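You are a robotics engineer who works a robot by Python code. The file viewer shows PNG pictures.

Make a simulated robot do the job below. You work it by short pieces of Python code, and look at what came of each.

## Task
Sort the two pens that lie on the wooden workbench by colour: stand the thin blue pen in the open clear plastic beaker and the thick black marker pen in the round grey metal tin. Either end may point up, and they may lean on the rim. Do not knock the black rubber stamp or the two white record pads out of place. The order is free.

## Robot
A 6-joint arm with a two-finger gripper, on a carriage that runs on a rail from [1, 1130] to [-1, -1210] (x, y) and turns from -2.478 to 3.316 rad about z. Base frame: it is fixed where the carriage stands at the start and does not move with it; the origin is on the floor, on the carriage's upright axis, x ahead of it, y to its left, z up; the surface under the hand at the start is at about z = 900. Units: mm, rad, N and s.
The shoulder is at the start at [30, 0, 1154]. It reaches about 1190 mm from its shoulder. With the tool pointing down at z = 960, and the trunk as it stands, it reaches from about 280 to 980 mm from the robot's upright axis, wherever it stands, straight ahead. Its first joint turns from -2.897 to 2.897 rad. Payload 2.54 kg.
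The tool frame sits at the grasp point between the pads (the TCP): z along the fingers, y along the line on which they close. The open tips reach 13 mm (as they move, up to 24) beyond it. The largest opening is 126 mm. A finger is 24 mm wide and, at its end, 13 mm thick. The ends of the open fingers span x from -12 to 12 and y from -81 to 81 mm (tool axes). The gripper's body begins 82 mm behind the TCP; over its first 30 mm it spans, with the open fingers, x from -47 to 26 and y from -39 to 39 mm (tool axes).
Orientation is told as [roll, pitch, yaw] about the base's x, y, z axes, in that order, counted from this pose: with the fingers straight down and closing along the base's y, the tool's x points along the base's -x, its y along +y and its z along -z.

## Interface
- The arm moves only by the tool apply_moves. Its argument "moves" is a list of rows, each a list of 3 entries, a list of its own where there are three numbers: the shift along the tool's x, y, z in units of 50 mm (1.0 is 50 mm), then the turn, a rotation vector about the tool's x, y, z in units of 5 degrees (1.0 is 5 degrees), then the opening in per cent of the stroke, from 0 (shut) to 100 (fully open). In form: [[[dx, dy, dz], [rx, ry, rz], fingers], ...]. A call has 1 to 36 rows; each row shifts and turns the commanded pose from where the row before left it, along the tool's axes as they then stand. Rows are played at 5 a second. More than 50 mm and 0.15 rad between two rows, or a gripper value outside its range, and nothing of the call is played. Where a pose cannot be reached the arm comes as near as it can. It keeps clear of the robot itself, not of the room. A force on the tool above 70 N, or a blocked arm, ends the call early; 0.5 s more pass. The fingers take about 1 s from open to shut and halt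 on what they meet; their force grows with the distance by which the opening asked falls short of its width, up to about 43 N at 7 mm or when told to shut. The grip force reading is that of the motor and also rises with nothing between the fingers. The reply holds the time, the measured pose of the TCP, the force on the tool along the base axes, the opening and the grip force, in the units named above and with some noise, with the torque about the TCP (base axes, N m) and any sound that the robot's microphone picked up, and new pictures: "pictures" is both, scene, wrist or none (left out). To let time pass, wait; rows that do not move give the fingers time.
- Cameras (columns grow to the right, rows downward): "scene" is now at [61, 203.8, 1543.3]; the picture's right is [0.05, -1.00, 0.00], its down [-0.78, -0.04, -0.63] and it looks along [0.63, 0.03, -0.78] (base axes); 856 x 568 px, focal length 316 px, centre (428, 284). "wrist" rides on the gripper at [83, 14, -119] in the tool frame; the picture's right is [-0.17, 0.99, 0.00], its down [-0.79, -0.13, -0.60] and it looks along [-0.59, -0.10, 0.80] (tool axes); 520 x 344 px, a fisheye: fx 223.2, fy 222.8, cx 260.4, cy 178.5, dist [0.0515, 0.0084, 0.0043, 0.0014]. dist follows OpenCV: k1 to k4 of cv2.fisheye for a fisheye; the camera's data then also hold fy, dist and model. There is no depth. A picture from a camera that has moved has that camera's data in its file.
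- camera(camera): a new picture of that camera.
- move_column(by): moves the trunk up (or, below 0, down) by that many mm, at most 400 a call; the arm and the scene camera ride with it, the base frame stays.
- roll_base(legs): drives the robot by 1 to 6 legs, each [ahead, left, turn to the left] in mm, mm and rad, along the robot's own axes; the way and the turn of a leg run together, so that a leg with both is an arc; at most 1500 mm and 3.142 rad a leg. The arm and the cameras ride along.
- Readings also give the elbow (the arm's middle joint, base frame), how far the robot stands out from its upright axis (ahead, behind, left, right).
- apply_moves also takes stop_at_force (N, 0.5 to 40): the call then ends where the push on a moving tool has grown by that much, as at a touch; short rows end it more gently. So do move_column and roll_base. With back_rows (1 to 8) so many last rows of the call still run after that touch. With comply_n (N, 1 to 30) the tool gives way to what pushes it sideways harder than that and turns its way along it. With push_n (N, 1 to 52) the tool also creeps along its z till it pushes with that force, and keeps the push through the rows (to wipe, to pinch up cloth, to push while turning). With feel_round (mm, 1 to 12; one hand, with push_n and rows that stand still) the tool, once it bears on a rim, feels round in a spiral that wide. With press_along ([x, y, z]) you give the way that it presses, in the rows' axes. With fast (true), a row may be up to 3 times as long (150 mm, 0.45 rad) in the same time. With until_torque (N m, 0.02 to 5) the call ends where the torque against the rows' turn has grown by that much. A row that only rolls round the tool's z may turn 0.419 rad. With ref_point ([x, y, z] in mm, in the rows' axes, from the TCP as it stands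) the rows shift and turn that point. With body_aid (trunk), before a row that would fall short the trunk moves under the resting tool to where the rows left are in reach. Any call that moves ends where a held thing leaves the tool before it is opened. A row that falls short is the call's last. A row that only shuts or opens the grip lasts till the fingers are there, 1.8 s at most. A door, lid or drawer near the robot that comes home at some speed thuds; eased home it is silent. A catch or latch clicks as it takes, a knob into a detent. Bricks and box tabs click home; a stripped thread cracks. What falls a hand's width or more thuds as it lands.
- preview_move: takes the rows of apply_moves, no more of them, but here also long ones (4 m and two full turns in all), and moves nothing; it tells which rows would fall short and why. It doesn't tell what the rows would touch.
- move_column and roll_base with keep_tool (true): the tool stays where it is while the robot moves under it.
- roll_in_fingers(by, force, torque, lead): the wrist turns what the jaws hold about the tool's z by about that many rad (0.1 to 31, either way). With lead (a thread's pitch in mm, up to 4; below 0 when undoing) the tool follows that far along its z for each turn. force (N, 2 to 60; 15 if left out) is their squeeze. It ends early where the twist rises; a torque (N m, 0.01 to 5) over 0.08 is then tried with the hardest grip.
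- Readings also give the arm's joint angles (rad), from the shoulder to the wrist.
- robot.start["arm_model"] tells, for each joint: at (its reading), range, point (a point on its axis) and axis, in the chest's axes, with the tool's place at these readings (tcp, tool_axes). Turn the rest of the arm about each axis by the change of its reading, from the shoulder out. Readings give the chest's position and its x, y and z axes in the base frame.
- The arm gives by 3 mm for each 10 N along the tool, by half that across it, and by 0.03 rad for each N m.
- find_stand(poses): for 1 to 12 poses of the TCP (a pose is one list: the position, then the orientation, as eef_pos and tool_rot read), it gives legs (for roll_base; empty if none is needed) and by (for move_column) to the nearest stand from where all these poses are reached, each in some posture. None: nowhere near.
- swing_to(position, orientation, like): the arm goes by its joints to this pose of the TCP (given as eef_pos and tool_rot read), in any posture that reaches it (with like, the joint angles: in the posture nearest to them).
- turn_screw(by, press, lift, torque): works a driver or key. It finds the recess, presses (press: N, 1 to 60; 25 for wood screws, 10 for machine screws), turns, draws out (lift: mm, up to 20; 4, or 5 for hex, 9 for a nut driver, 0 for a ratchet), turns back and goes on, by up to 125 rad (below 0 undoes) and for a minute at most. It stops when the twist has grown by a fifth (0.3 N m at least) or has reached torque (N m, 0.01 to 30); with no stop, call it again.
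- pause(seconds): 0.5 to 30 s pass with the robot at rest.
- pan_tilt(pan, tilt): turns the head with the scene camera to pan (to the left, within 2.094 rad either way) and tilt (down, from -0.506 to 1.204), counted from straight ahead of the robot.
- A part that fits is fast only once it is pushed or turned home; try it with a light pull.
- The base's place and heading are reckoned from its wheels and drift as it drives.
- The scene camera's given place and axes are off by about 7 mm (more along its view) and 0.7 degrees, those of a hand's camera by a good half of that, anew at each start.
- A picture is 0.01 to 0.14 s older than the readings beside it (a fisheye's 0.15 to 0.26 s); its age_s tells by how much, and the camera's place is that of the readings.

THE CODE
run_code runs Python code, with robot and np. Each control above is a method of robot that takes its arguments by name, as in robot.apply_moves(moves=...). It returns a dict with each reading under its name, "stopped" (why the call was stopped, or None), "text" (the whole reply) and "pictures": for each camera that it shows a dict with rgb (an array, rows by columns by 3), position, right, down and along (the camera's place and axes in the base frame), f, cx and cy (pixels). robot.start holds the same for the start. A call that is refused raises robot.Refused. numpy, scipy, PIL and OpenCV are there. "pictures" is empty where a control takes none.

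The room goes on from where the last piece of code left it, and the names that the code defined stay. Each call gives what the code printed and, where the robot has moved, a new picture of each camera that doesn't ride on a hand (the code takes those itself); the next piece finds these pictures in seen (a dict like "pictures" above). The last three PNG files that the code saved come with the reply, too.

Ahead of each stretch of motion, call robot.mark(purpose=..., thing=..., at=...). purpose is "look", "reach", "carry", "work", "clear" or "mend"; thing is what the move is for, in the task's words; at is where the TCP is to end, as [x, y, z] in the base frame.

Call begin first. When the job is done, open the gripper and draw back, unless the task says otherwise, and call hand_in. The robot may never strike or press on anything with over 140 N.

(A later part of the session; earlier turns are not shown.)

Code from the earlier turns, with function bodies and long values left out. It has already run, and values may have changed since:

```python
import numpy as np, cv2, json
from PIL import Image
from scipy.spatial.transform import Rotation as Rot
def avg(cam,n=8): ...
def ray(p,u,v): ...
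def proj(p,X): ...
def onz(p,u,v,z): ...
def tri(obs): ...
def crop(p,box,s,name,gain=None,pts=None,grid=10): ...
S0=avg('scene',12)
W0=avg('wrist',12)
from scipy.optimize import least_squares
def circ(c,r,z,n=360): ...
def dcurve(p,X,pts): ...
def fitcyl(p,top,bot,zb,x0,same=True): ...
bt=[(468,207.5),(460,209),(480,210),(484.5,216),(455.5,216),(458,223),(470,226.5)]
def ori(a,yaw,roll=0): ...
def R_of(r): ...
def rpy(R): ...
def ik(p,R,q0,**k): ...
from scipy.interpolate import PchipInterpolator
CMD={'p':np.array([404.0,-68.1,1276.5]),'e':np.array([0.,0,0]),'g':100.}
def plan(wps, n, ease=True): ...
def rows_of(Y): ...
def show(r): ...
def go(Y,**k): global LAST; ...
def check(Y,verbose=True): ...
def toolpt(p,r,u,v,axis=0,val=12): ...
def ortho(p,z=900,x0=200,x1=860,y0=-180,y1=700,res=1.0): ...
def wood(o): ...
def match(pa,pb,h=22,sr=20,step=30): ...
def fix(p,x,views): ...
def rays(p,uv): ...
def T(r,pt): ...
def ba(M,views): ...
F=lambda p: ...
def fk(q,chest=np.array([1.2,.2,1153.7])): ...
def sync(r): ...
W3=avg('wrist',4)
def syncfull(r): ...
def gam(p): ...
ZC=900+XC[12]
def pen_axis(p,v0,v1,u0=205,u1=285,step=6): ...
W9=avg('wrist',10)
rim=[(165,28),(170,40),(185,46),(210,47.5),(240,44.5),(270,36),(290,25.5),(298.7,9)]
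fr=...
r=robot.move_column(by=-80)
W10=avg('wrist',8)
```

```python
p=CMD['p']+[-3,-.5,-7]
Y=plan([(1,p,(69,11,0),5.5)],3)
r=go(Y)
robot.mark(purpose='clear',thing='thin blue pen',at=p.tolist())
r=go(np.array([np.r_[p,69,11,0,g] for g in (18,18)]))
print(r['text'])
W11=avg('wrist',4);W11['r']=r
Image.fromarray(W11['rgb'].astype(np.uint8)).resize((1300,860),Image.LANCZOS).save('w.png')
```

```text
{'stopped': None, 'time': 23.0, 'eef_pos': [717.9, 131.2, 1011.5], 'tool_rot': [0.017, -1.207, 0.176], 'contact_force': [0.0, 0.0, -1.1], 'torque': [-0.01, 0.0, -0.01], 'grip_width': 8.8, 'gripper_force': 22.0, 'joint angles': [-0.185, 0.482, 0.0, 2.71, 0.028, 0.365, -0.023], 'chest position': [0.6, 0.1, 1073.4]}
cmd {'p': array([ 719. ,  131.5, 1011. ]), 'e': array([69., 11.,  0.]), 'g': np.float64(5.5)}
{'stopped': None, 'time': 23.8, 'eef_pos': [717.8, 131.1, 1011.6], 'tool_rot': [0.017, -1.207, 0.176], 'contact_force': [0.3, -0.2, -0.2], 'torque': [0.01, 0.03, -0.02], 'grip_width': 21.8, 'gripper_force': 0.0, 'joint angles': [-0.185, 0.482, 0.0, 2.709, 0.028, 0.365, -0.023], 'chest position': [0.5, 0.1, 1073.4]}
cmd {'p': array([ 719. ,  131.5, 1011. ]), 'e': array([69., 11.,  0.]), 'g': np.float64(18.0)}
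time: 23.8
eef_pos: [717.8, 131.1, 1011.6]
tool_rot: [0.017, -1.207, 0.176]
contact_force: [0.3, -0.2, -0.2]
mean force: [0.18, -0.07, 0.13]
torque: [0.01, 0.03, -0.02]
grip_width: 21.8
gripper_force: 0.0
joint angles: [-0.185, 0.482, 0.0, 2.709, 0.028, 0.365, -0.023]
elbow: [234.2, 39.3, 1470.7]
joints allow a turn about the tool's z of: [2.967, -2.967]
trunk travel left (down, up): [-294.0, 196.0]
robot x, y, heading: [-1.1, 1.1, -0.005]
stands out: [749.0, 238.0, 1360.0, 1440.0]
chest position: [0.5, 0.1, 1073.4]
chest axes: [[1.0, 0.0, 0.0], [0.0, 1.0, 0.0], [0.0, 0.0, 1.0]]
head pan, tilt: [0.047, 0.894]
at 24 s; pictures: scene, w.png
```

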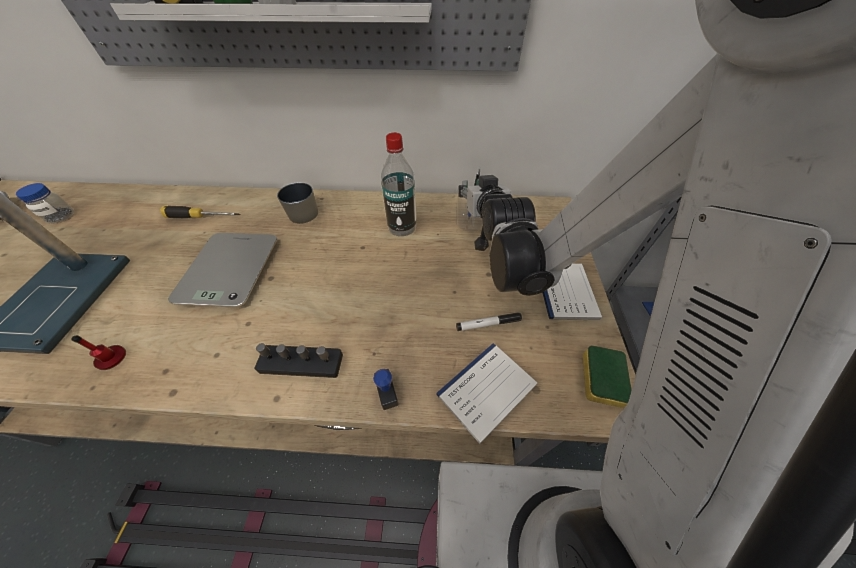

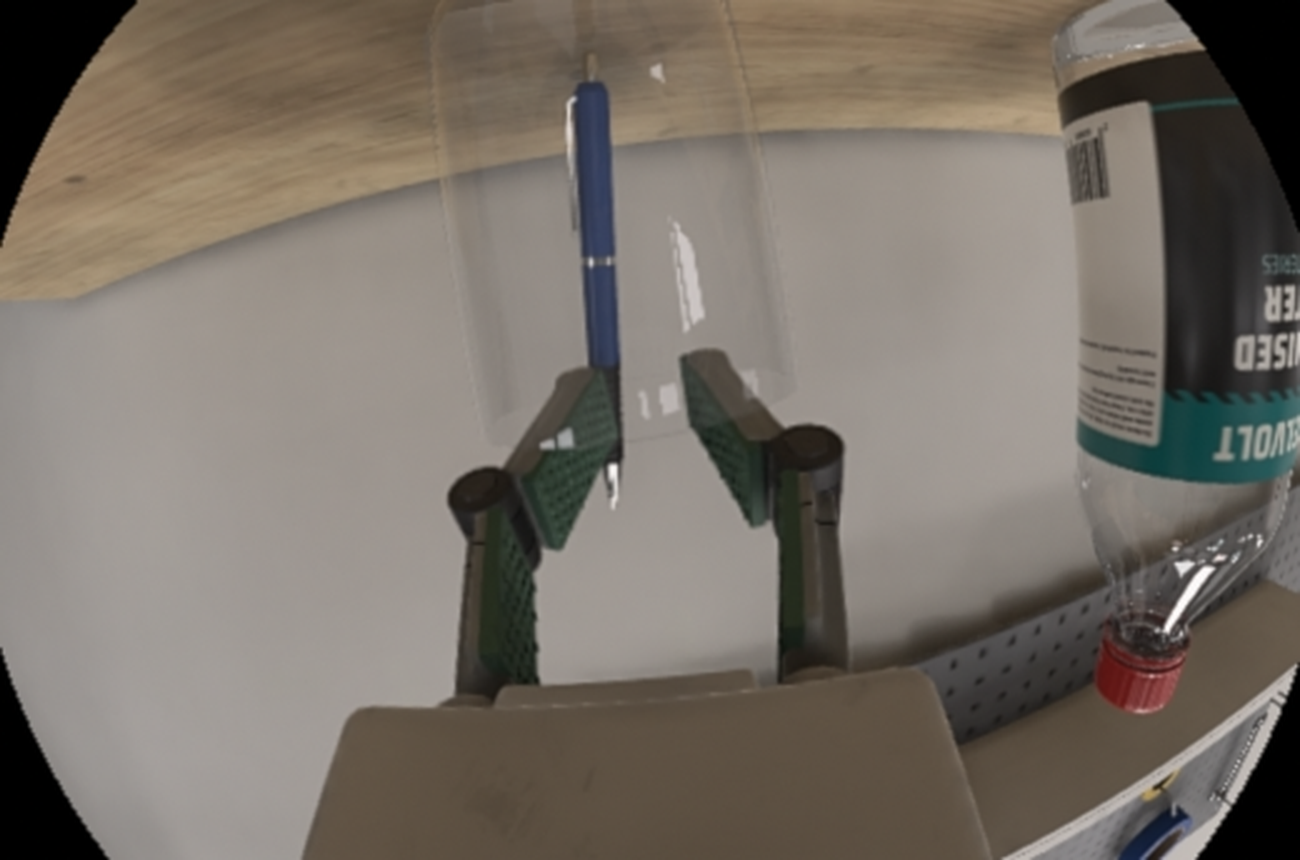

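```python
def plan2(wps,n,ramp=.2):
    s=[0]+[w[0] for w in wps]
    Yw=np.array([np.r_[CMD['p'],CMD['e'],CMD['g']]]+[np.r_[w[1],w[2],w[3]] for w in wps],float)
    f=PchipInterpolator(s,Yw);u=np.linspace(0,s[-1],400);D=f(u)
    Rs=Rot.from_matrix([ori(*d[3:6]) for d in D])
    c=np.r_[0,np.cumsum(np.hypot(np.linalg.norm(np.diff(D[:,:3],axis=0),axis=1)/50,(Rs[:-1].inv()*Rs[1:]).magnitude()/.15))]
    t=(np.arange(n)+.5)/n;v=np.minimum(1,np.minimum(t,1-t)/ramp+.1);cs=np.cumsum(v)/v.sum()
    return f(np.interp(cs*c[-1],c,u))
print('padB corner',tri([(F(S0),488,361),(F(W0),332.5,41)]))
Y=plan2([(.2,[672,122.5,1052],(66,12,0),18),(.6,[535,112,1055],(30,57,0),24),(1,[403,109,966],(0,103.5,0),24)],21)
check(Y)
```

```text
padB corner (array([353.8,  93.9, 908.5]), [0.1, 0.1])
max step 28.833974571364845 7.340379838148879
[ 713.2  130.1 1018.9   68.9   11.     0.    18. ] [-10.7  26.  154.3   0.9  21.1  -1. ]
[ 700.6  127.2 1034.5   68.3   11.2    0.    18. ] [-10.5  22.4 152.2   1.7  21.7  -1.9]
[ 677.4  123.2 1051.1   66.5   11.8    0.    18. ] [-10.3  17.2 149.4   3.6  23.6  -3.9]
[ 650.   120.  1053.1   62.5   15.2    0.    18.5] [ -8.9  12.9 147.3  12.   28.2 -13.5]
[ 631.1  118.2 1053.7   57.9   20.5    0.    19.5] [ -6.6   9.7 144.3  21.   34.7 -25. ]
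[ 614.9  116.8 1054.1   53.3   26.1    0.    20.5] [ -4.6   7.4 141.3  26.3  41.7 -33.5]
[ 599.8  115.6 1054.4   48.8   31.9    0.    21.4] [ -3.    5.8 138.4  28.9  48.8 -40. ]
[ 585.2  114.6 1054.7   44.3   37.7    0.    22.3] [ -1.9   4.7 135.8  29.8  55.5 -45.3]
[ 570.6  113.7 1054.8   39.9   43.5    0.    23. ] [ -1.3   4.  133.5  29.4  61.7 -49.8]
[ 555.7  112.9 1054.9   35.5   49.4    0.    23.6] [ -1.2   3.4 131.4  28.1  67.2 -54. ]
[ 540.   112.2 1055.    31.2   55.3    0.    24. ] [ -1.5   2.9 129.7  26.1  72.1 -57.9]
[ 522.9  111.6 1054.    27.1   61.1    0.    24. ] [ -2.3   2.2 128.4  23.6  76.4 -61.7]
[ 505.9  111.  1049.2   23.    67.     0.    24. ] [ -3.4   1.9 128.   20.8  80.  -65.4]
[ 489.   110.5 1041.1   19.    72.8    0.    24. ] [ -4.8   1.8 128.4  17.8  83.  -69.1]
[ 472.4  110.  1030.4   15.2   78.6    0.    24. ] [ -6.6   1.8 129.5  14.5  85.4 -72.7]
[ 456.   109.6 1017.5   11.5   84.4    0.    24. ] [ -8.5   1.9 131.2  11.2  87.2 -76.2]
[ 439.8  109.3 1003.     7.9   90.2    0.    24. ] [-10.6   2.2 133.4   7.8  88.6 -79.7]
[424.8 109.1 988.4   4.6  95.6   0.   24. ] [-12.8   2.5 136.    4.6  89.4 -82.8]
[413.8 109.  977.1   2.3  99.6   0.   24. ] [-14.5   2.8 138.1   2.3  89.8 -85. ]
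[406.5 109.  969.6   0.7 102.2   0.   24. ] [-15.7   3.1 139.7   0.7  90.  -86.5]
[403.  109.  966.   -0.  103.5   0.   24. ] [-16.3   3.2 140.4   0.   90.  -87.2]
every row is in reach
at 24 s; pictures: scene
```

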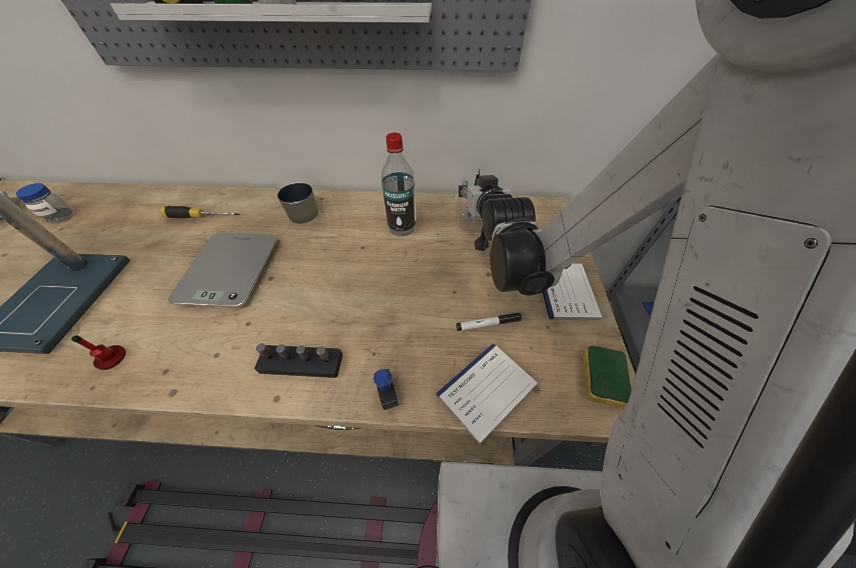

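```python
robot.mark(purpose='reach',thing='thick black marker pen',at=[402,109,924])
r=go(Y)
if r['stopped']: syncfull(r)
W12=avg('wrist',8);W12['r']=r;S12=avg('scene',8)
Image.fromarray(W12['rgb'].astype(np.uint8)).resize((1300,860),Image.LANCZOS).save('w.png')
crop(W12,(190,30,330,200),6,'a.png',pts=proj(F(W12),[[387.7,167.5,906.7],[409,82.3,907.2],[420.3,33.1,907.3]]))
```

```text
{'stopped': None, 'time': 28.5, 'eef_pos': [401.0, 108.3, 966.0], 'tool_rot': [0.003, -0.006, 1.807], 'contact_force': [0.1, 0.2, 0.3], 'torque': [-0.01, -0.01, 0.0], 'grip_width': 27.9, 'gripper_force': 0.1, 'joint angles': [-0.281, 0.052, 0.0, 2.45, 0.005, 1.571, -1.525], 'chest position': [0.4, 0.1, 1073.4]}
cmd {'p': array([403., 109., 966.]), 'e': array([ -0. , 103.5,   0. ]), 'g': np.float64(24.0)}
at 28 s; pictures: scene, w.png, a.png
```

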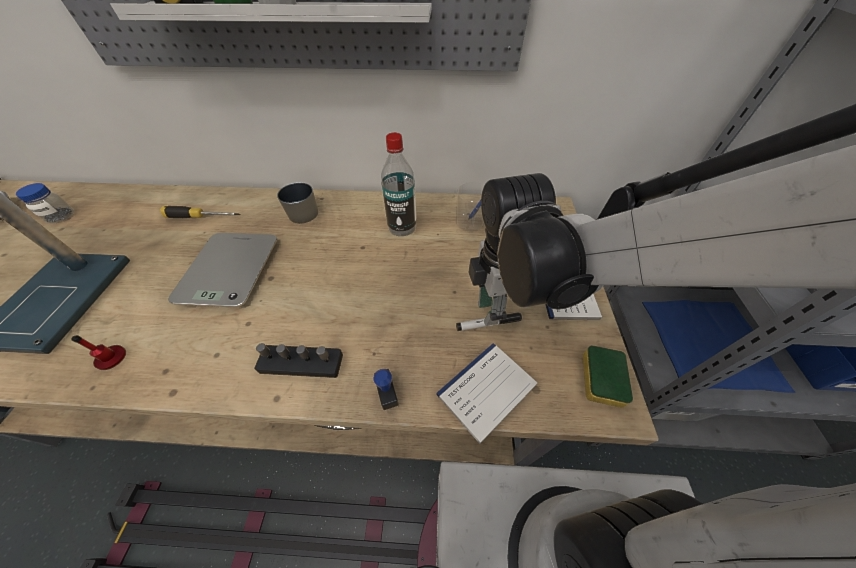

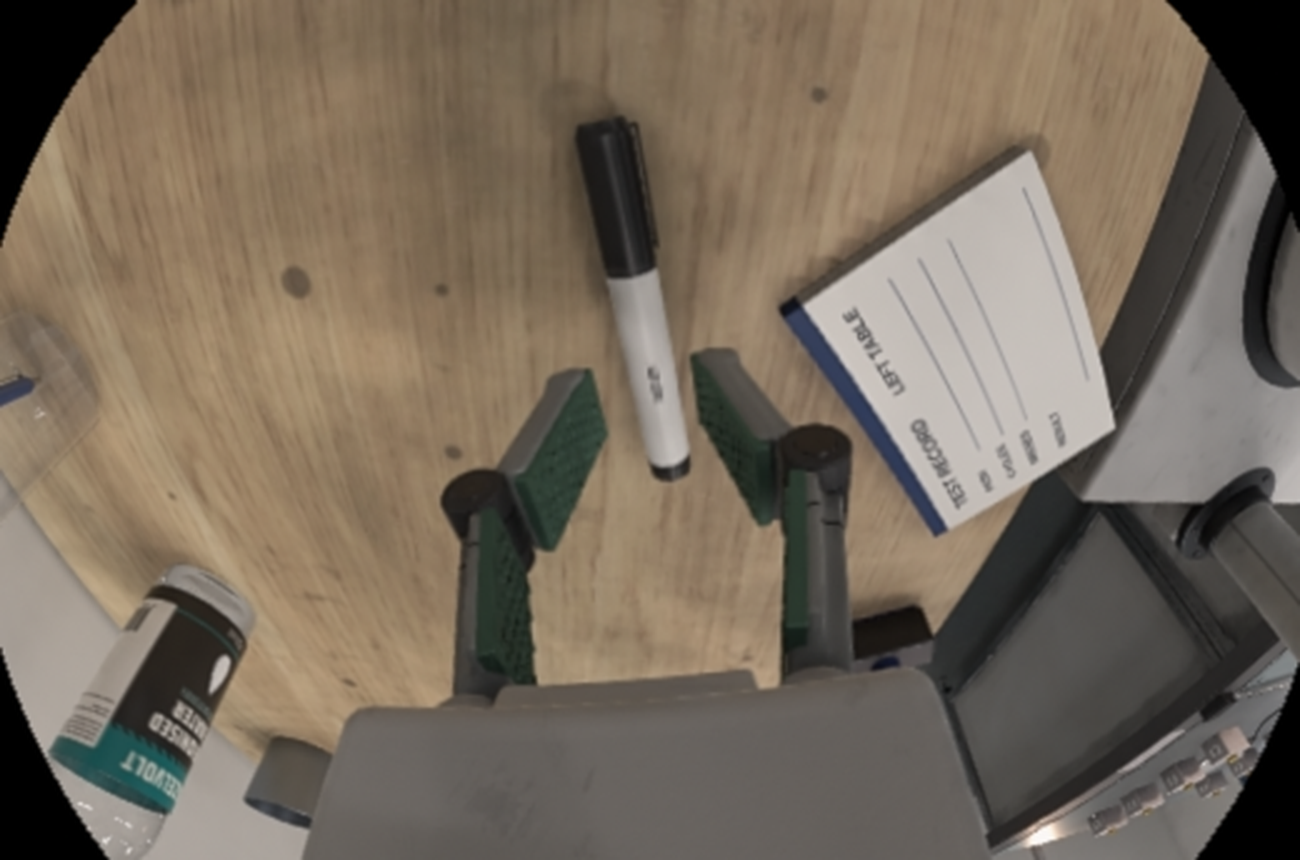

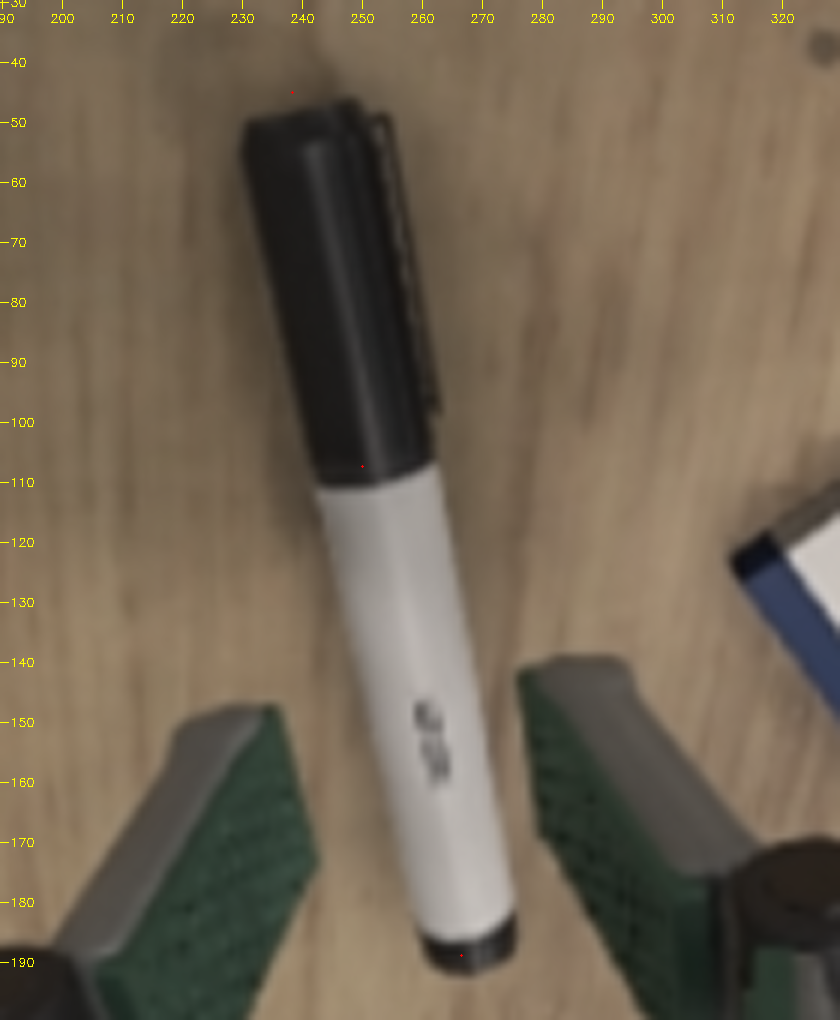

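```python
r12=r;Rr=R_of(r)
for nm,a,b in [('cap',(230.3,50),(250,46)),('bound',(242.3,110.5),(262.5,106.7)),('barrel',(248.3,140),(267.8,137)),('tailw',(259.3,184),(275.3,181.3)),('tail',(260.5,190.5),(275.7,188))]:
    A=onz(F(W12),*a,ZC+9);B=onz(F(W12),*b,ZC+9)
    print(nm,(A+B)/2,np.linalg.norm(A-B).round(1),Rr.T@((A+B)/2-r['eef_pos']))
print('closed tips',toolpt(F(W12),r,255.6,145.5,2,19),toolpt(F(W12),r,261,174.5,2,19))
print('pad corner',Rr.T@(onz(F(W12),311,123,ZC+11)-r['eef_pos']))
crop(S12,(440,170,510,240),12,'a.png',gain=2)
crop(S12,(265,172,330,232),14,'b.png')
```

```text
cap [419.   35.5 905.5] 15.0 [75.4 -0.6 60.1]
bound [406.9  84.  905.5] 17.0 [25.4 -0.2 60.4]
barrel [400.3 111.5 905.5] 17.5 [-2.9 -0.2 60.6]
tailw [387.5 160.5 905.5] 16.5 [-53.5   0.7  60.9]
tail [385.9 169.1 905.5] 16.0 [-62.3   0.3  60.9]
closed tips [12.3  0.9 19. ] [-12.7   0.6  19. ]
pad corner [ 5.9 47.1 58.6]
at 28 s; pictures: a.png, b.png
```

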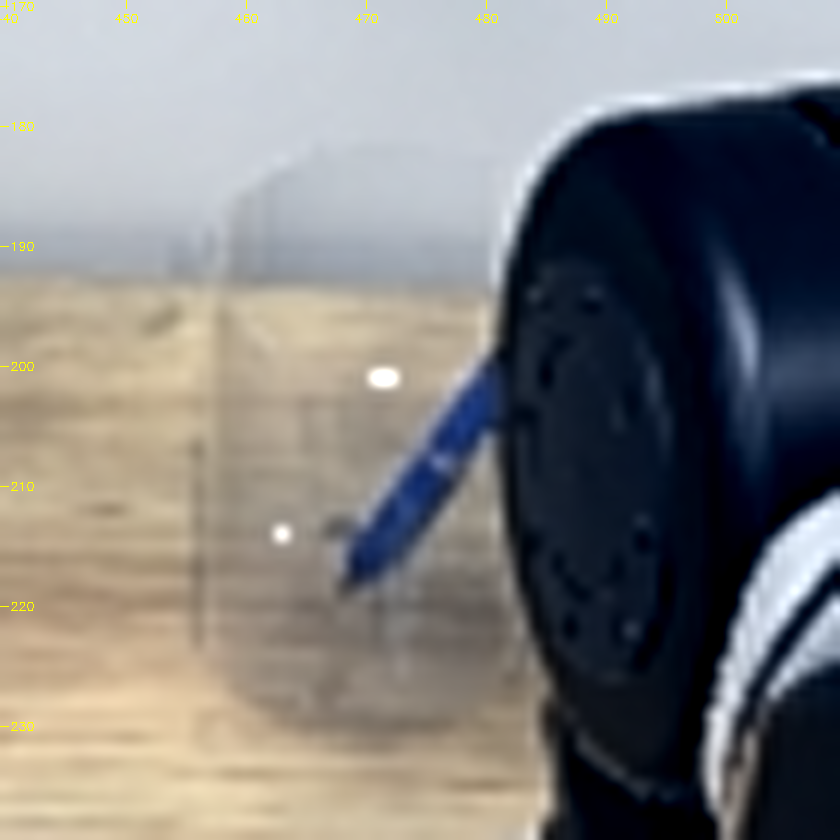

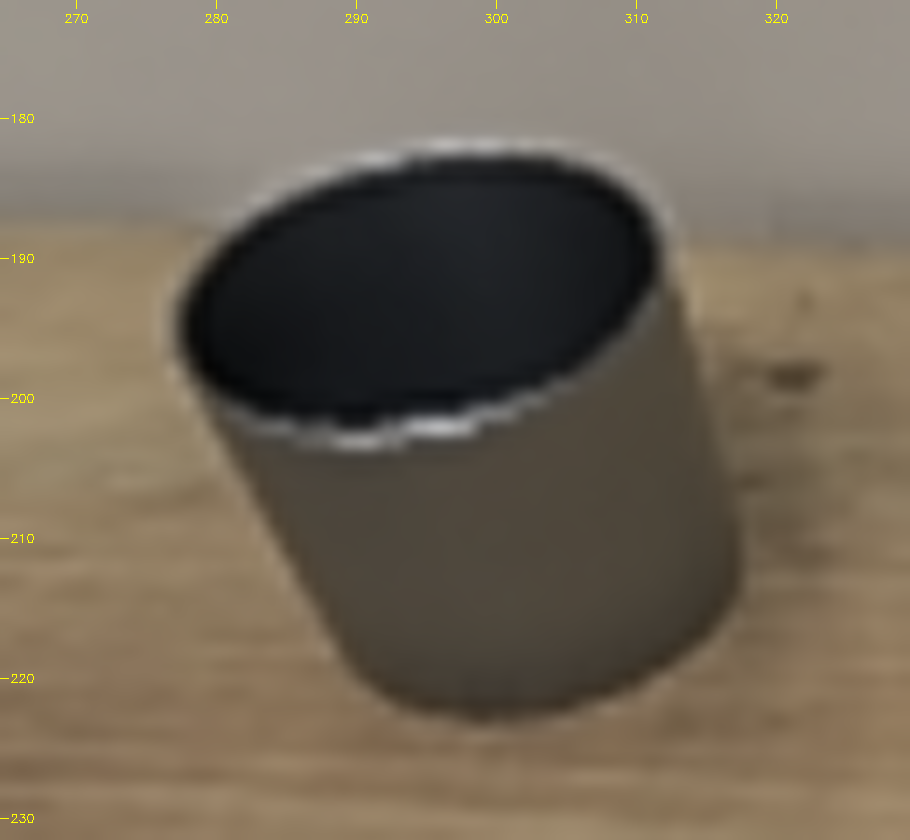

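```python
p=np.array([403.6,109.7,924.2])
Y=plan([(1,p,(0,103.7,0),24)],6)
Y=np.r_[Y,[np.r_[p,0,103.7,0,g] for g in (24,10.5,10.5)]]
r=go(Y)
if r['stopped']: syncfull(r)
W13=avg('wrist',4);W13['r']=r
crop(W13,(190,40,330,230),5,'a.png')
```

```text
{'stopped': None, 'time': 31.1, 'eef_pos': [401.7, 109.4, 923.6], 'tool_rot': [0.003, -0.006, 1.807], 'contact_force': [0.3, -0.4, 0.3], 'torque': [0.01, 0.01, -0.01], 'grip_width': 15.2, 'gripper_force': 16.2, 'joint angles': [-0.283, 0.169, 0.0, 2.602, 0.005, 1.573, -1.524], 'chest position': [0.5, 0.1, 1073.4]}
cmd {'p': array([403.6, 109.7, 924.2]), 'e': array([  0. , 103.7,   0. ]), 'g': np.float64(10.5)}
at 31 s; pictures: scene, a.png
```

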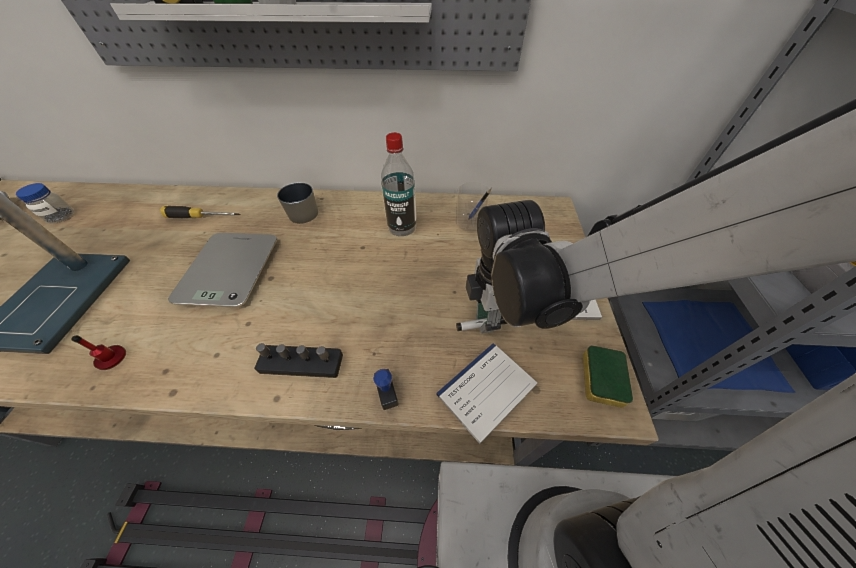

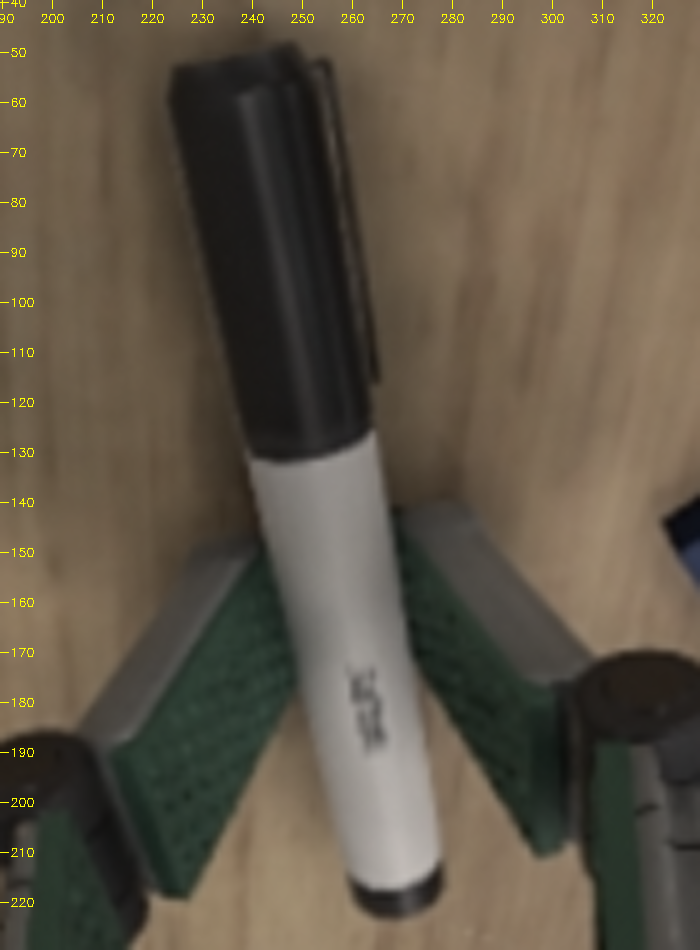

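```python
tt2=[(277,195),(283,186.5),(298,182),(308,184),(312.2,190),(306,198.5),(291,203),(280,200.5)];tb2=[(299,223.3),(290,220),(311,220),(317.6,212)]
print(fitcyl(F(S12),tt2,tb2,ZC,[740,590,45,65]),fitcyl(F(S12),tt2,tb2,900.5,[740,590,45,65]))
g=10.5
Y=plan2([(.1,[405,114,965],(1,103,0),g),(.5,[505,365,1050],(30,73,0),g),(.8,[640,525,1068],(56,50,0),g),(1,[741,600,1068],(70,40.2,0),g)],22)
check(Y,False)
print('min dist to bottle axis',min(np.linalg.norm((y[:3]+ori(*y[3:6])@np.array(q))[:2]-[687,311]) for y in Y for q in([76,0,14],[83,14,-119],[0,0,-235],[0,0,-100],[-62,0,14])))
robot.mark(purpose='carry',thing='thick black marker pen',at=[740,600,983])
r=go(Y)
if r['stopped']: syncfull(r)
W14=avg('wrist',8);W14['r']=r;S14=avg('scene',8)
Image.fromarray(W14['rgb'].astype(np.uint8)).resize((1300,860),Image.LANCZOS).save('w.png')
crop(W14,(135,0,335,90),6,'a.png',pts=proj(F(W14),circ([733,594],45,966,40)))
```

```text
(array([737.6, 594. ,  44.6,  65.1]), np.float64(0.8290227466554032)) (array([732.8, 591.2,  44.2,  64.7]), np.float64(0.8293024450964925))
max step 36.61819226067593 5.7068751222411995
would fall short: row 16, 17, 18, 19, 20, 21, 22 (row 16: the arm would meet the robot's body; short by 18.0 mm and 0.052 rad; another posture of the arm reaches the last pose; with body_aid the robot looks for a place from which the rows are in reach)
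min dist to bottle axis 171.6636823625681
{'stopped': None, 'time': 34.9, 'eef_pos': [603.4, 492.3, 1069.4], 'tool_rot': [0.009, -0.879, 0.947], 'contact_force': [-0.1, 1.0, -0.1], 'torque': [-0.01, -0.02, 0.03], 'grip_width': 15.2, 'gripper_force': 16.0, 'joint angles': [-0.63, 0.386, 0.0, 2.279, 0.37, 0.756, -0.482], 'chest position': [0.6, 0.1, 1073.4]}
!! out of reach, approached as far as the arm can: row 16 (row 16: the arm would meet the robot's body; short by 19.0 mm and 0.052 rad)
cmd {'p': array([ 741.,  600., 1068.]), 'e': array([70. , 40.2,  0. ]), 'g': np.float64(10.5)}
at 35 s; pictures: scene, w.png, a.png
```

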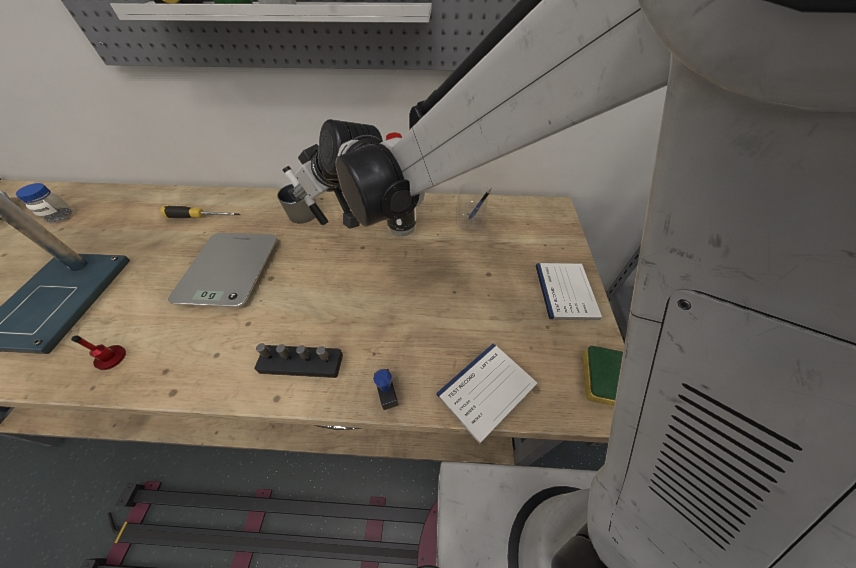

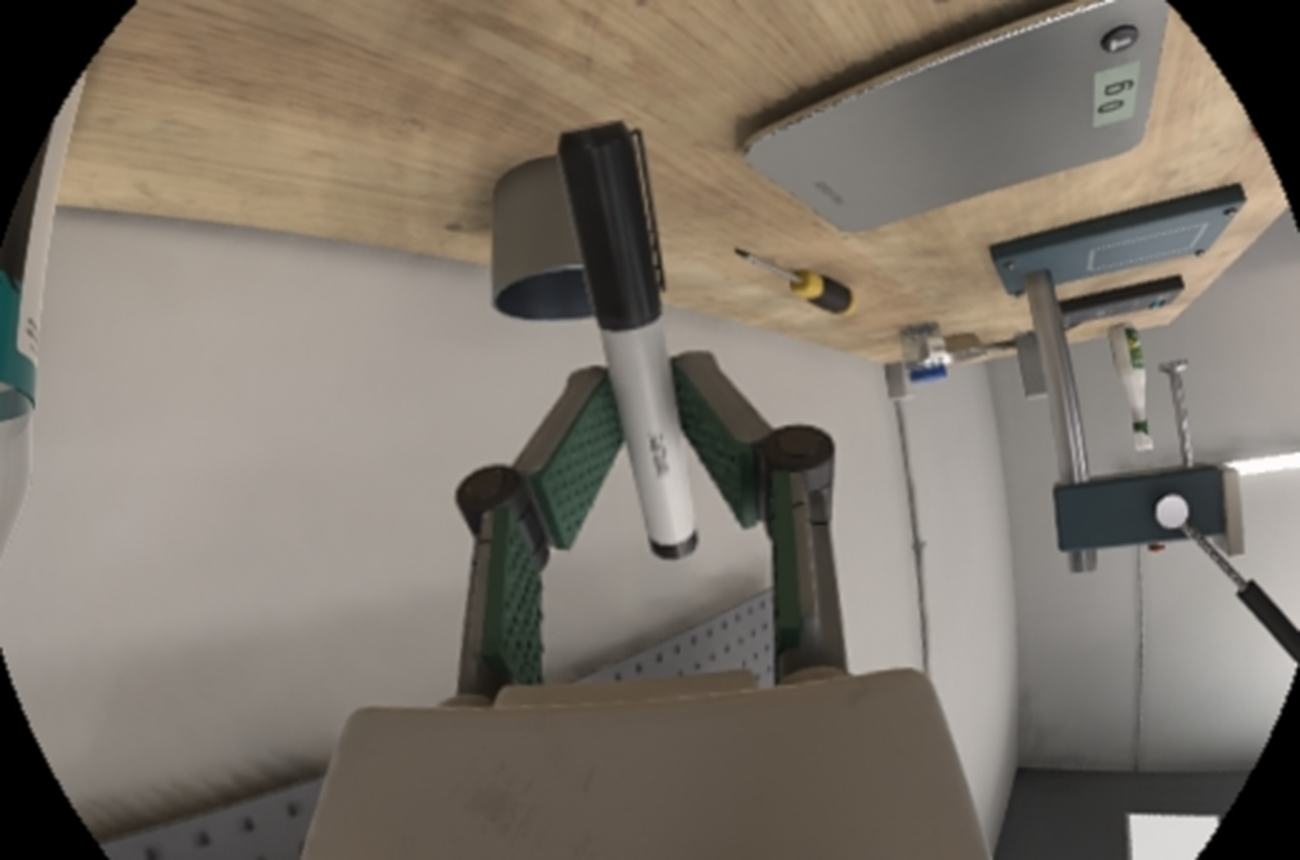

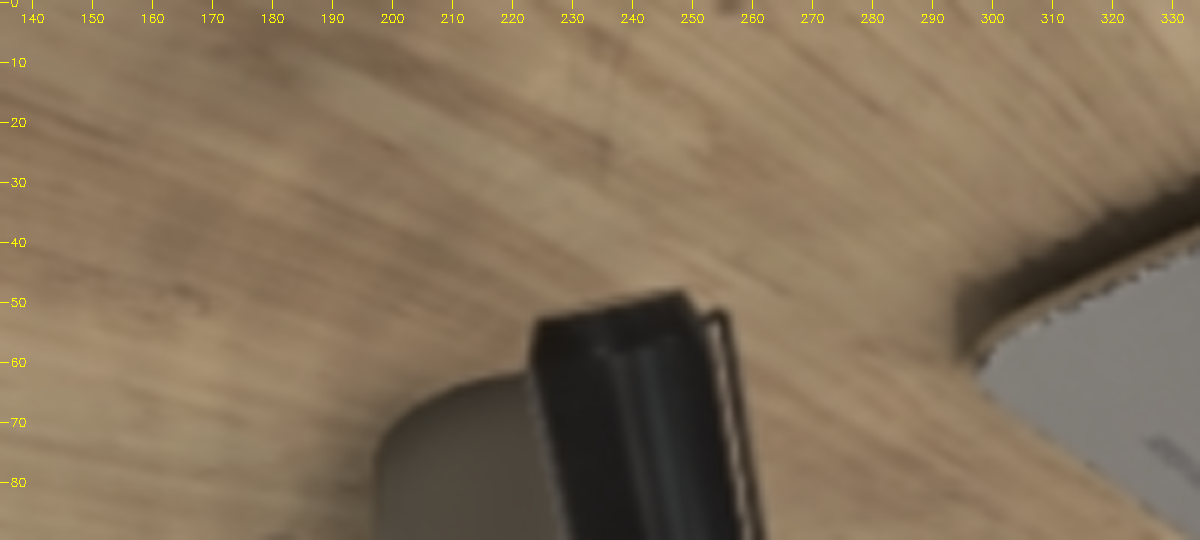

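```python
print(r['text']);r14=r
print(robot.preview_move(moves=[[[0,0,0],[0,0,0],g]])['text'])
syncfull(r)
for d in (90,110,130,160,200):
    yaw=np.degrees(np.arctan2(600-d,711))
    print(d,round(yaw,1),robot.preview_move(moves=rows_of([np.r_[741,600-d,1068,70,yaw,0,g],np.r_[741,600-d,980,70,yaw,0,g]]))['text'])
crop(W14,(185,50,265,140),10,'a.png',pts=np.r_[proj(F(W14),circ([733,594],45,966,40)),proj(F(W14),circ([733,594],45,900,40))])
```

```text
time: 34.9
eef_pos: [603.4, 492.3, 1069.4]
tool_rot: [0.009, -0.879, 0.947]
contact_force: [-0.1, 1.0, -0.1]
torque: [-0.01, -0.02, 0.03]
grip_width: 15.2
gripper_force: 16.0
joint angles: [-0.63, 0.386, 0.0, 2.279, 0.37, 0.756, -0.482]
elbow: [164.3, 100.5, 1490.6]
out of reach, approached as far as the arm can: row 16 (row 16: the arm would meet the robot's body; short by 19.0 mm and 0.052 rad)
joints allow a turn about the tool's z of: [3.491, -2.443]
trunk travel left (down, up): [-294.0, 196.0]
robot x, y, heading: [-1.1, 1.1, -0.005]
stands out: [634.0, 238.0, 1360.0, 1440.0]
chest position: [0.6, 0.1, 1073.4]
chest axes: [[1.0, 0.0, -0.0001], [0.0, 1.0, 0.0], [0.0001, 0.0, 1.0]]
head pan, tilt: [0.047, 0.894]
every row is in reach
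90 35.7 every row is in reach
110 34.6 every row is in reach
130 33.5 every row is in reach
160 31.8 every row is in reach
200 29.4 every row is in reach
at 35 s; pictures: scene, a.png
```

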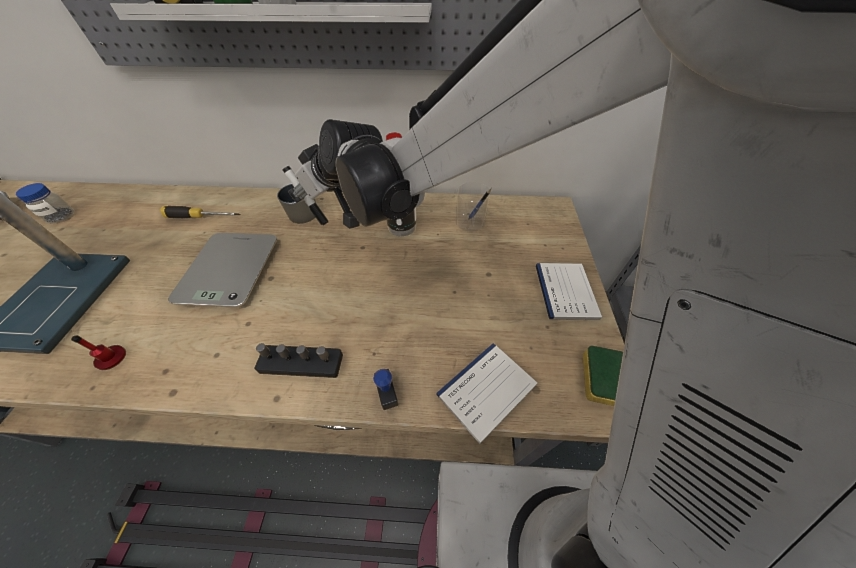

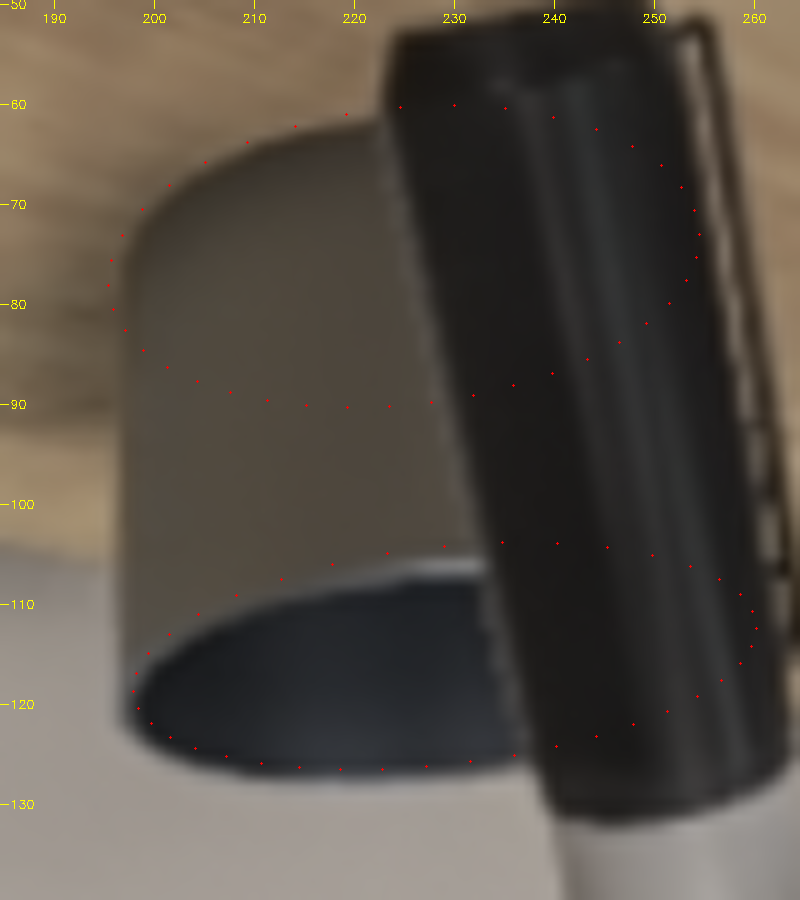

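```python
robot.mark(purpose='carry',thing='thick black marker pen',at=[740,599,983])
r=robot.roll_base(legs=[[0,110,0]]);LAST=r;show(r);print(r['robot x, y, heading'])
syncfull(r)
Y=plan2([(1,[740,599,1066],(70,34.5,0),g)],9,ramp=.3)
pv=robot.preview_move(moves=rows_of(Y))['text'];print(pv)
assert 'every row is in reach' in pv and r['grip_width']>13 and not r['stopped']
r=go(Y)
if r['stopped']: syncfull(r)
W15=avg('wrist',8);W15['r']=r;S15=avg('scene',8)
Image.fromarray(W15['rgb'].astype(np.uint8)).resize((1300,860),Image.LANCZOS).save('w.png')
crop(W15,(135,0,335,90),6,'a.png',pts=proj(F(W15),circ([733,594],45,967,40)))
crop(S15,(290,140,390,240),9,'b.png',pts=proj(F(S15),circ([733,594],45,967,40)))
```

```text
{'stopped': None, 'time': 36.2, 'eef_pos': [605.6, 599.8, 1069.0], 'tool_rot': [0.009, -0.879, 0.947], 'contact_force': [-0.3, -0.2, 0.3], 'torque': [0.02, 0.03, 0.0], 'grip_width': 15.2, 'gripper_force': 15.9, 'joint angles': [-0.63, 0.386, 0.0, 2.281, 0.37, 0.756, -0.483], 'chest position': [-0.3, 108.9, 1072.9]}
[-4.0, 108.3, -0.001]
every row is in reach
{'stopped': None, 'time': 38.5, 'eef_pos': [738.4, 598.4, 1066.3], 'tool_rot': [-0.007, -1.222, 0.61], 'contact_force': [-0.5, 0.0, 0.7], 'torque': [-0.02, -0.03, 0.0], 'grip_width': 15.2, 'gripper_force': 16.2, 'joint angles': [-0.606, 0.6, 0.0, 2.372, -0.005, 0.349, 0.003], 'chest position': [-0.4, 109.2, 1072.9]}
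cmd {'p': array([ 740.,  599., 1066.]), 'e': array([70. , 34.5,  0. ]), 'g': np.float64(10.5)}
at 38 s; pictures: scene, w.png, a.png, b.png
```

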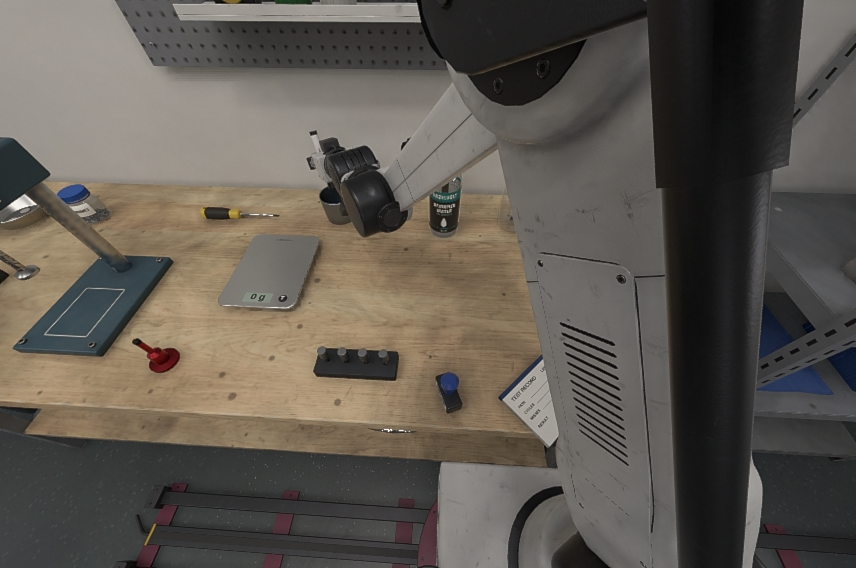

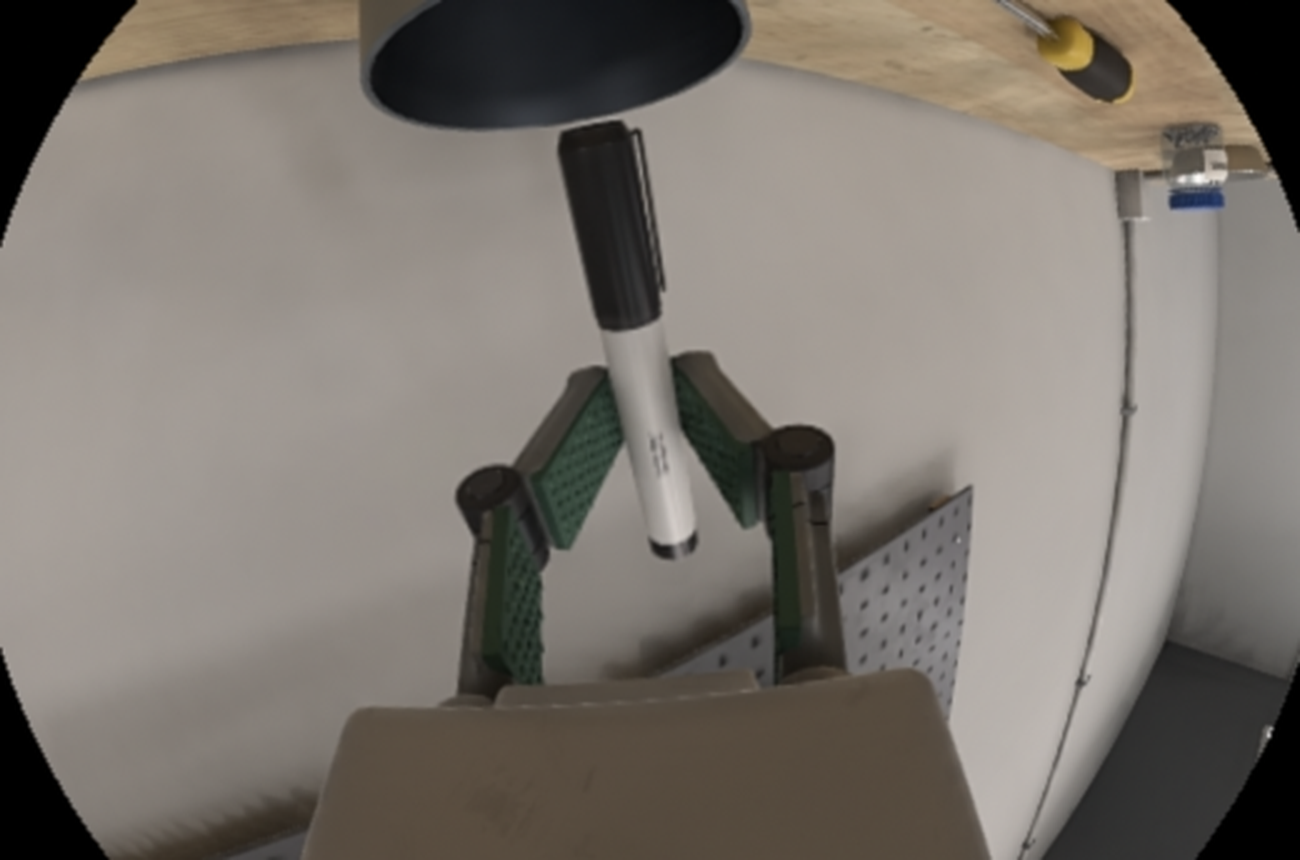

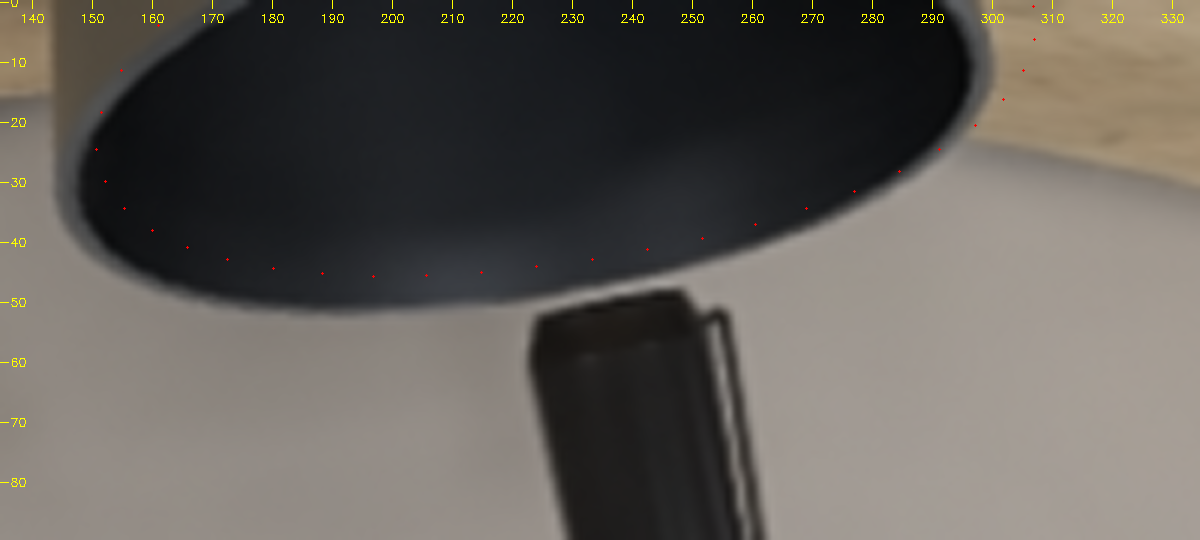

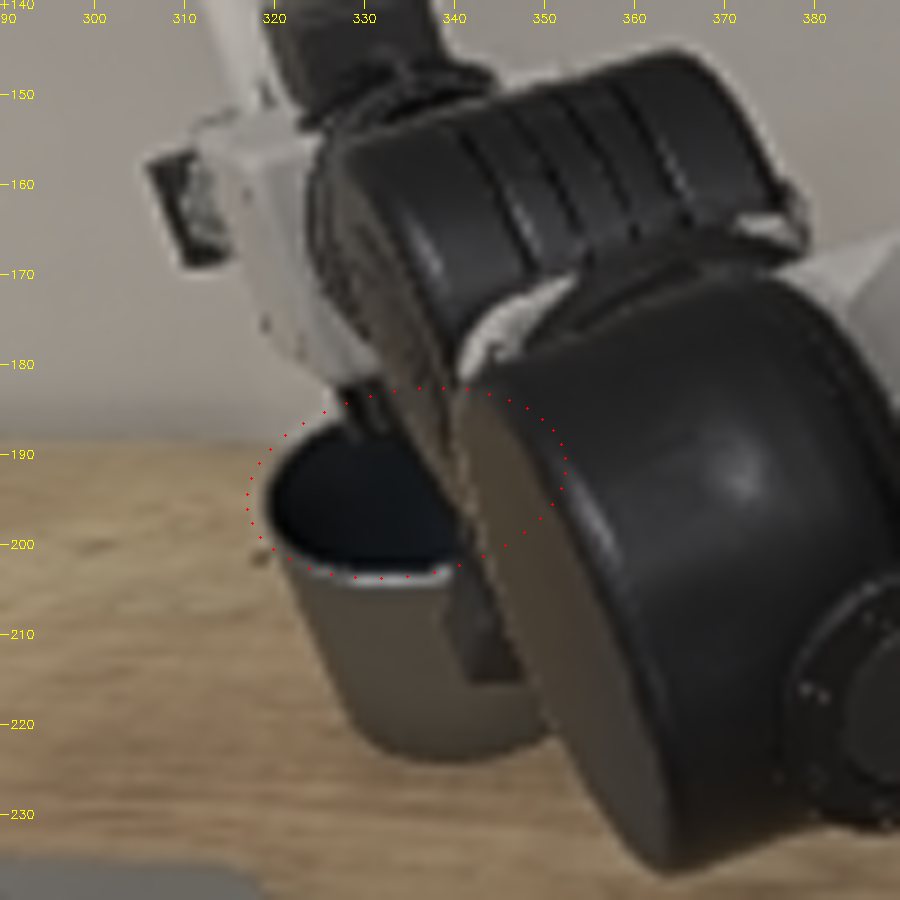

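```python
rim=np.array([(143.8,30),(150,42.5),(165,50),(190,52),(220,50),(260,42),(285,30),(297,19),(300.3,9)],float)
for rr in(44,45):
    fr=least_squares(lambda x:dcurve(F(W15),circ(x[:2],rr,x[2]),rim)+dcurve(F(W15),circ(x[:2],rr-2.2,x[2]),np.array([(176,0.),(160,10),(291,0)])),[733,594,967],diff_step=1e-4);print(rr,fr.x,np.abs(fr.fun).max())
print(T(r,[76.5,0,14]))
```

```text
44 [732.  588.4 972.2] 1.1259813458918388
45 [734.7 589.7 971. ] 1.1114522163021707
[727.8 590.9 989.6]
at 38 s; pictures: none, as the robot has not moved
```

```python
robot.mark(purpose='carry',thing='thick black marker pen',at=[739,593,983])
Y=plan2([(1,[740.5,594,992],(70,34.5,0),g)],6,ramp=.35)
pv=robot.preview_move(moves=rows_of(np.r_[Y,[np.r_[740.5,594,979,70,34.5,0,g]]]))['text'];print(pv)
assert 'every row is in reach' in pv
r=go(Y)
assert not r['stopped'] and np.linalg.norm(r['contact_force'])<3
Y=plan([(1,[740.5,594,980],(70,34.5,0),g)],6,ease=False)
r=go(Y,stop_at_force=2)
if r['stopped']: sync(r)
W16=avg('wrist',6);W16['r']=r
Image.fromarray(W16['rgb'].astype(np.uint8)).resize((1300,860),Image.LANCZOS).save('w.png')
```

```text
every row is in reach
{'stopped': None, 'time': 40.1, 'eef_pos': [738.1, 593.9, 992.1], 'tool_rot': [-0.007, -1.222, 0.61], 'contact_force': [0.4, -0.6, -0.1], 'torque': [-0.03, 0.02, 0.04], 'grip_width': 15.2, 'gripper_force': 16.4, 'joint angles': [-0.599, 0.728, 0.0, 2.52, 0.014, 0.349, -0.017], 'chest position': [-0.4, 109.2, 1072.9]}
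cmd {'p': array([740.5, 594. , 992. ]), 'e': array([70. , 34.5,  0. ]), 'g': np.float64(10.5)}
{'stopped': "stopped in row 6: the force on the tool changed by as much as was asked; the commanded pose now lies on the row's line, as far along as the tool got", 'time': 41.7, 'eef_pos': [738.4, 592.8, 984.5], 'tool_rot': [-0.009, -1.222, 0.61], 'contact_force': [0.8, -0.2, 0.8], 'torque': [0.01, -0.01, 0.01], 'grip_width': 15.2, 'gripper_force': 16.2, 'joint angles': [-0.599, 0.74, 0.0, 2.532, 0.014, 0.351, -0.017], 'chest position': [-0.3, 109.2, 1072.8]}
cmd {'p': array([740.5, 594. , 980. ]), 'e': array([70. , 34.5,  0. ]), 'g': np.float64(10.5)}
at 42 s; pictures: scene, w.png
```

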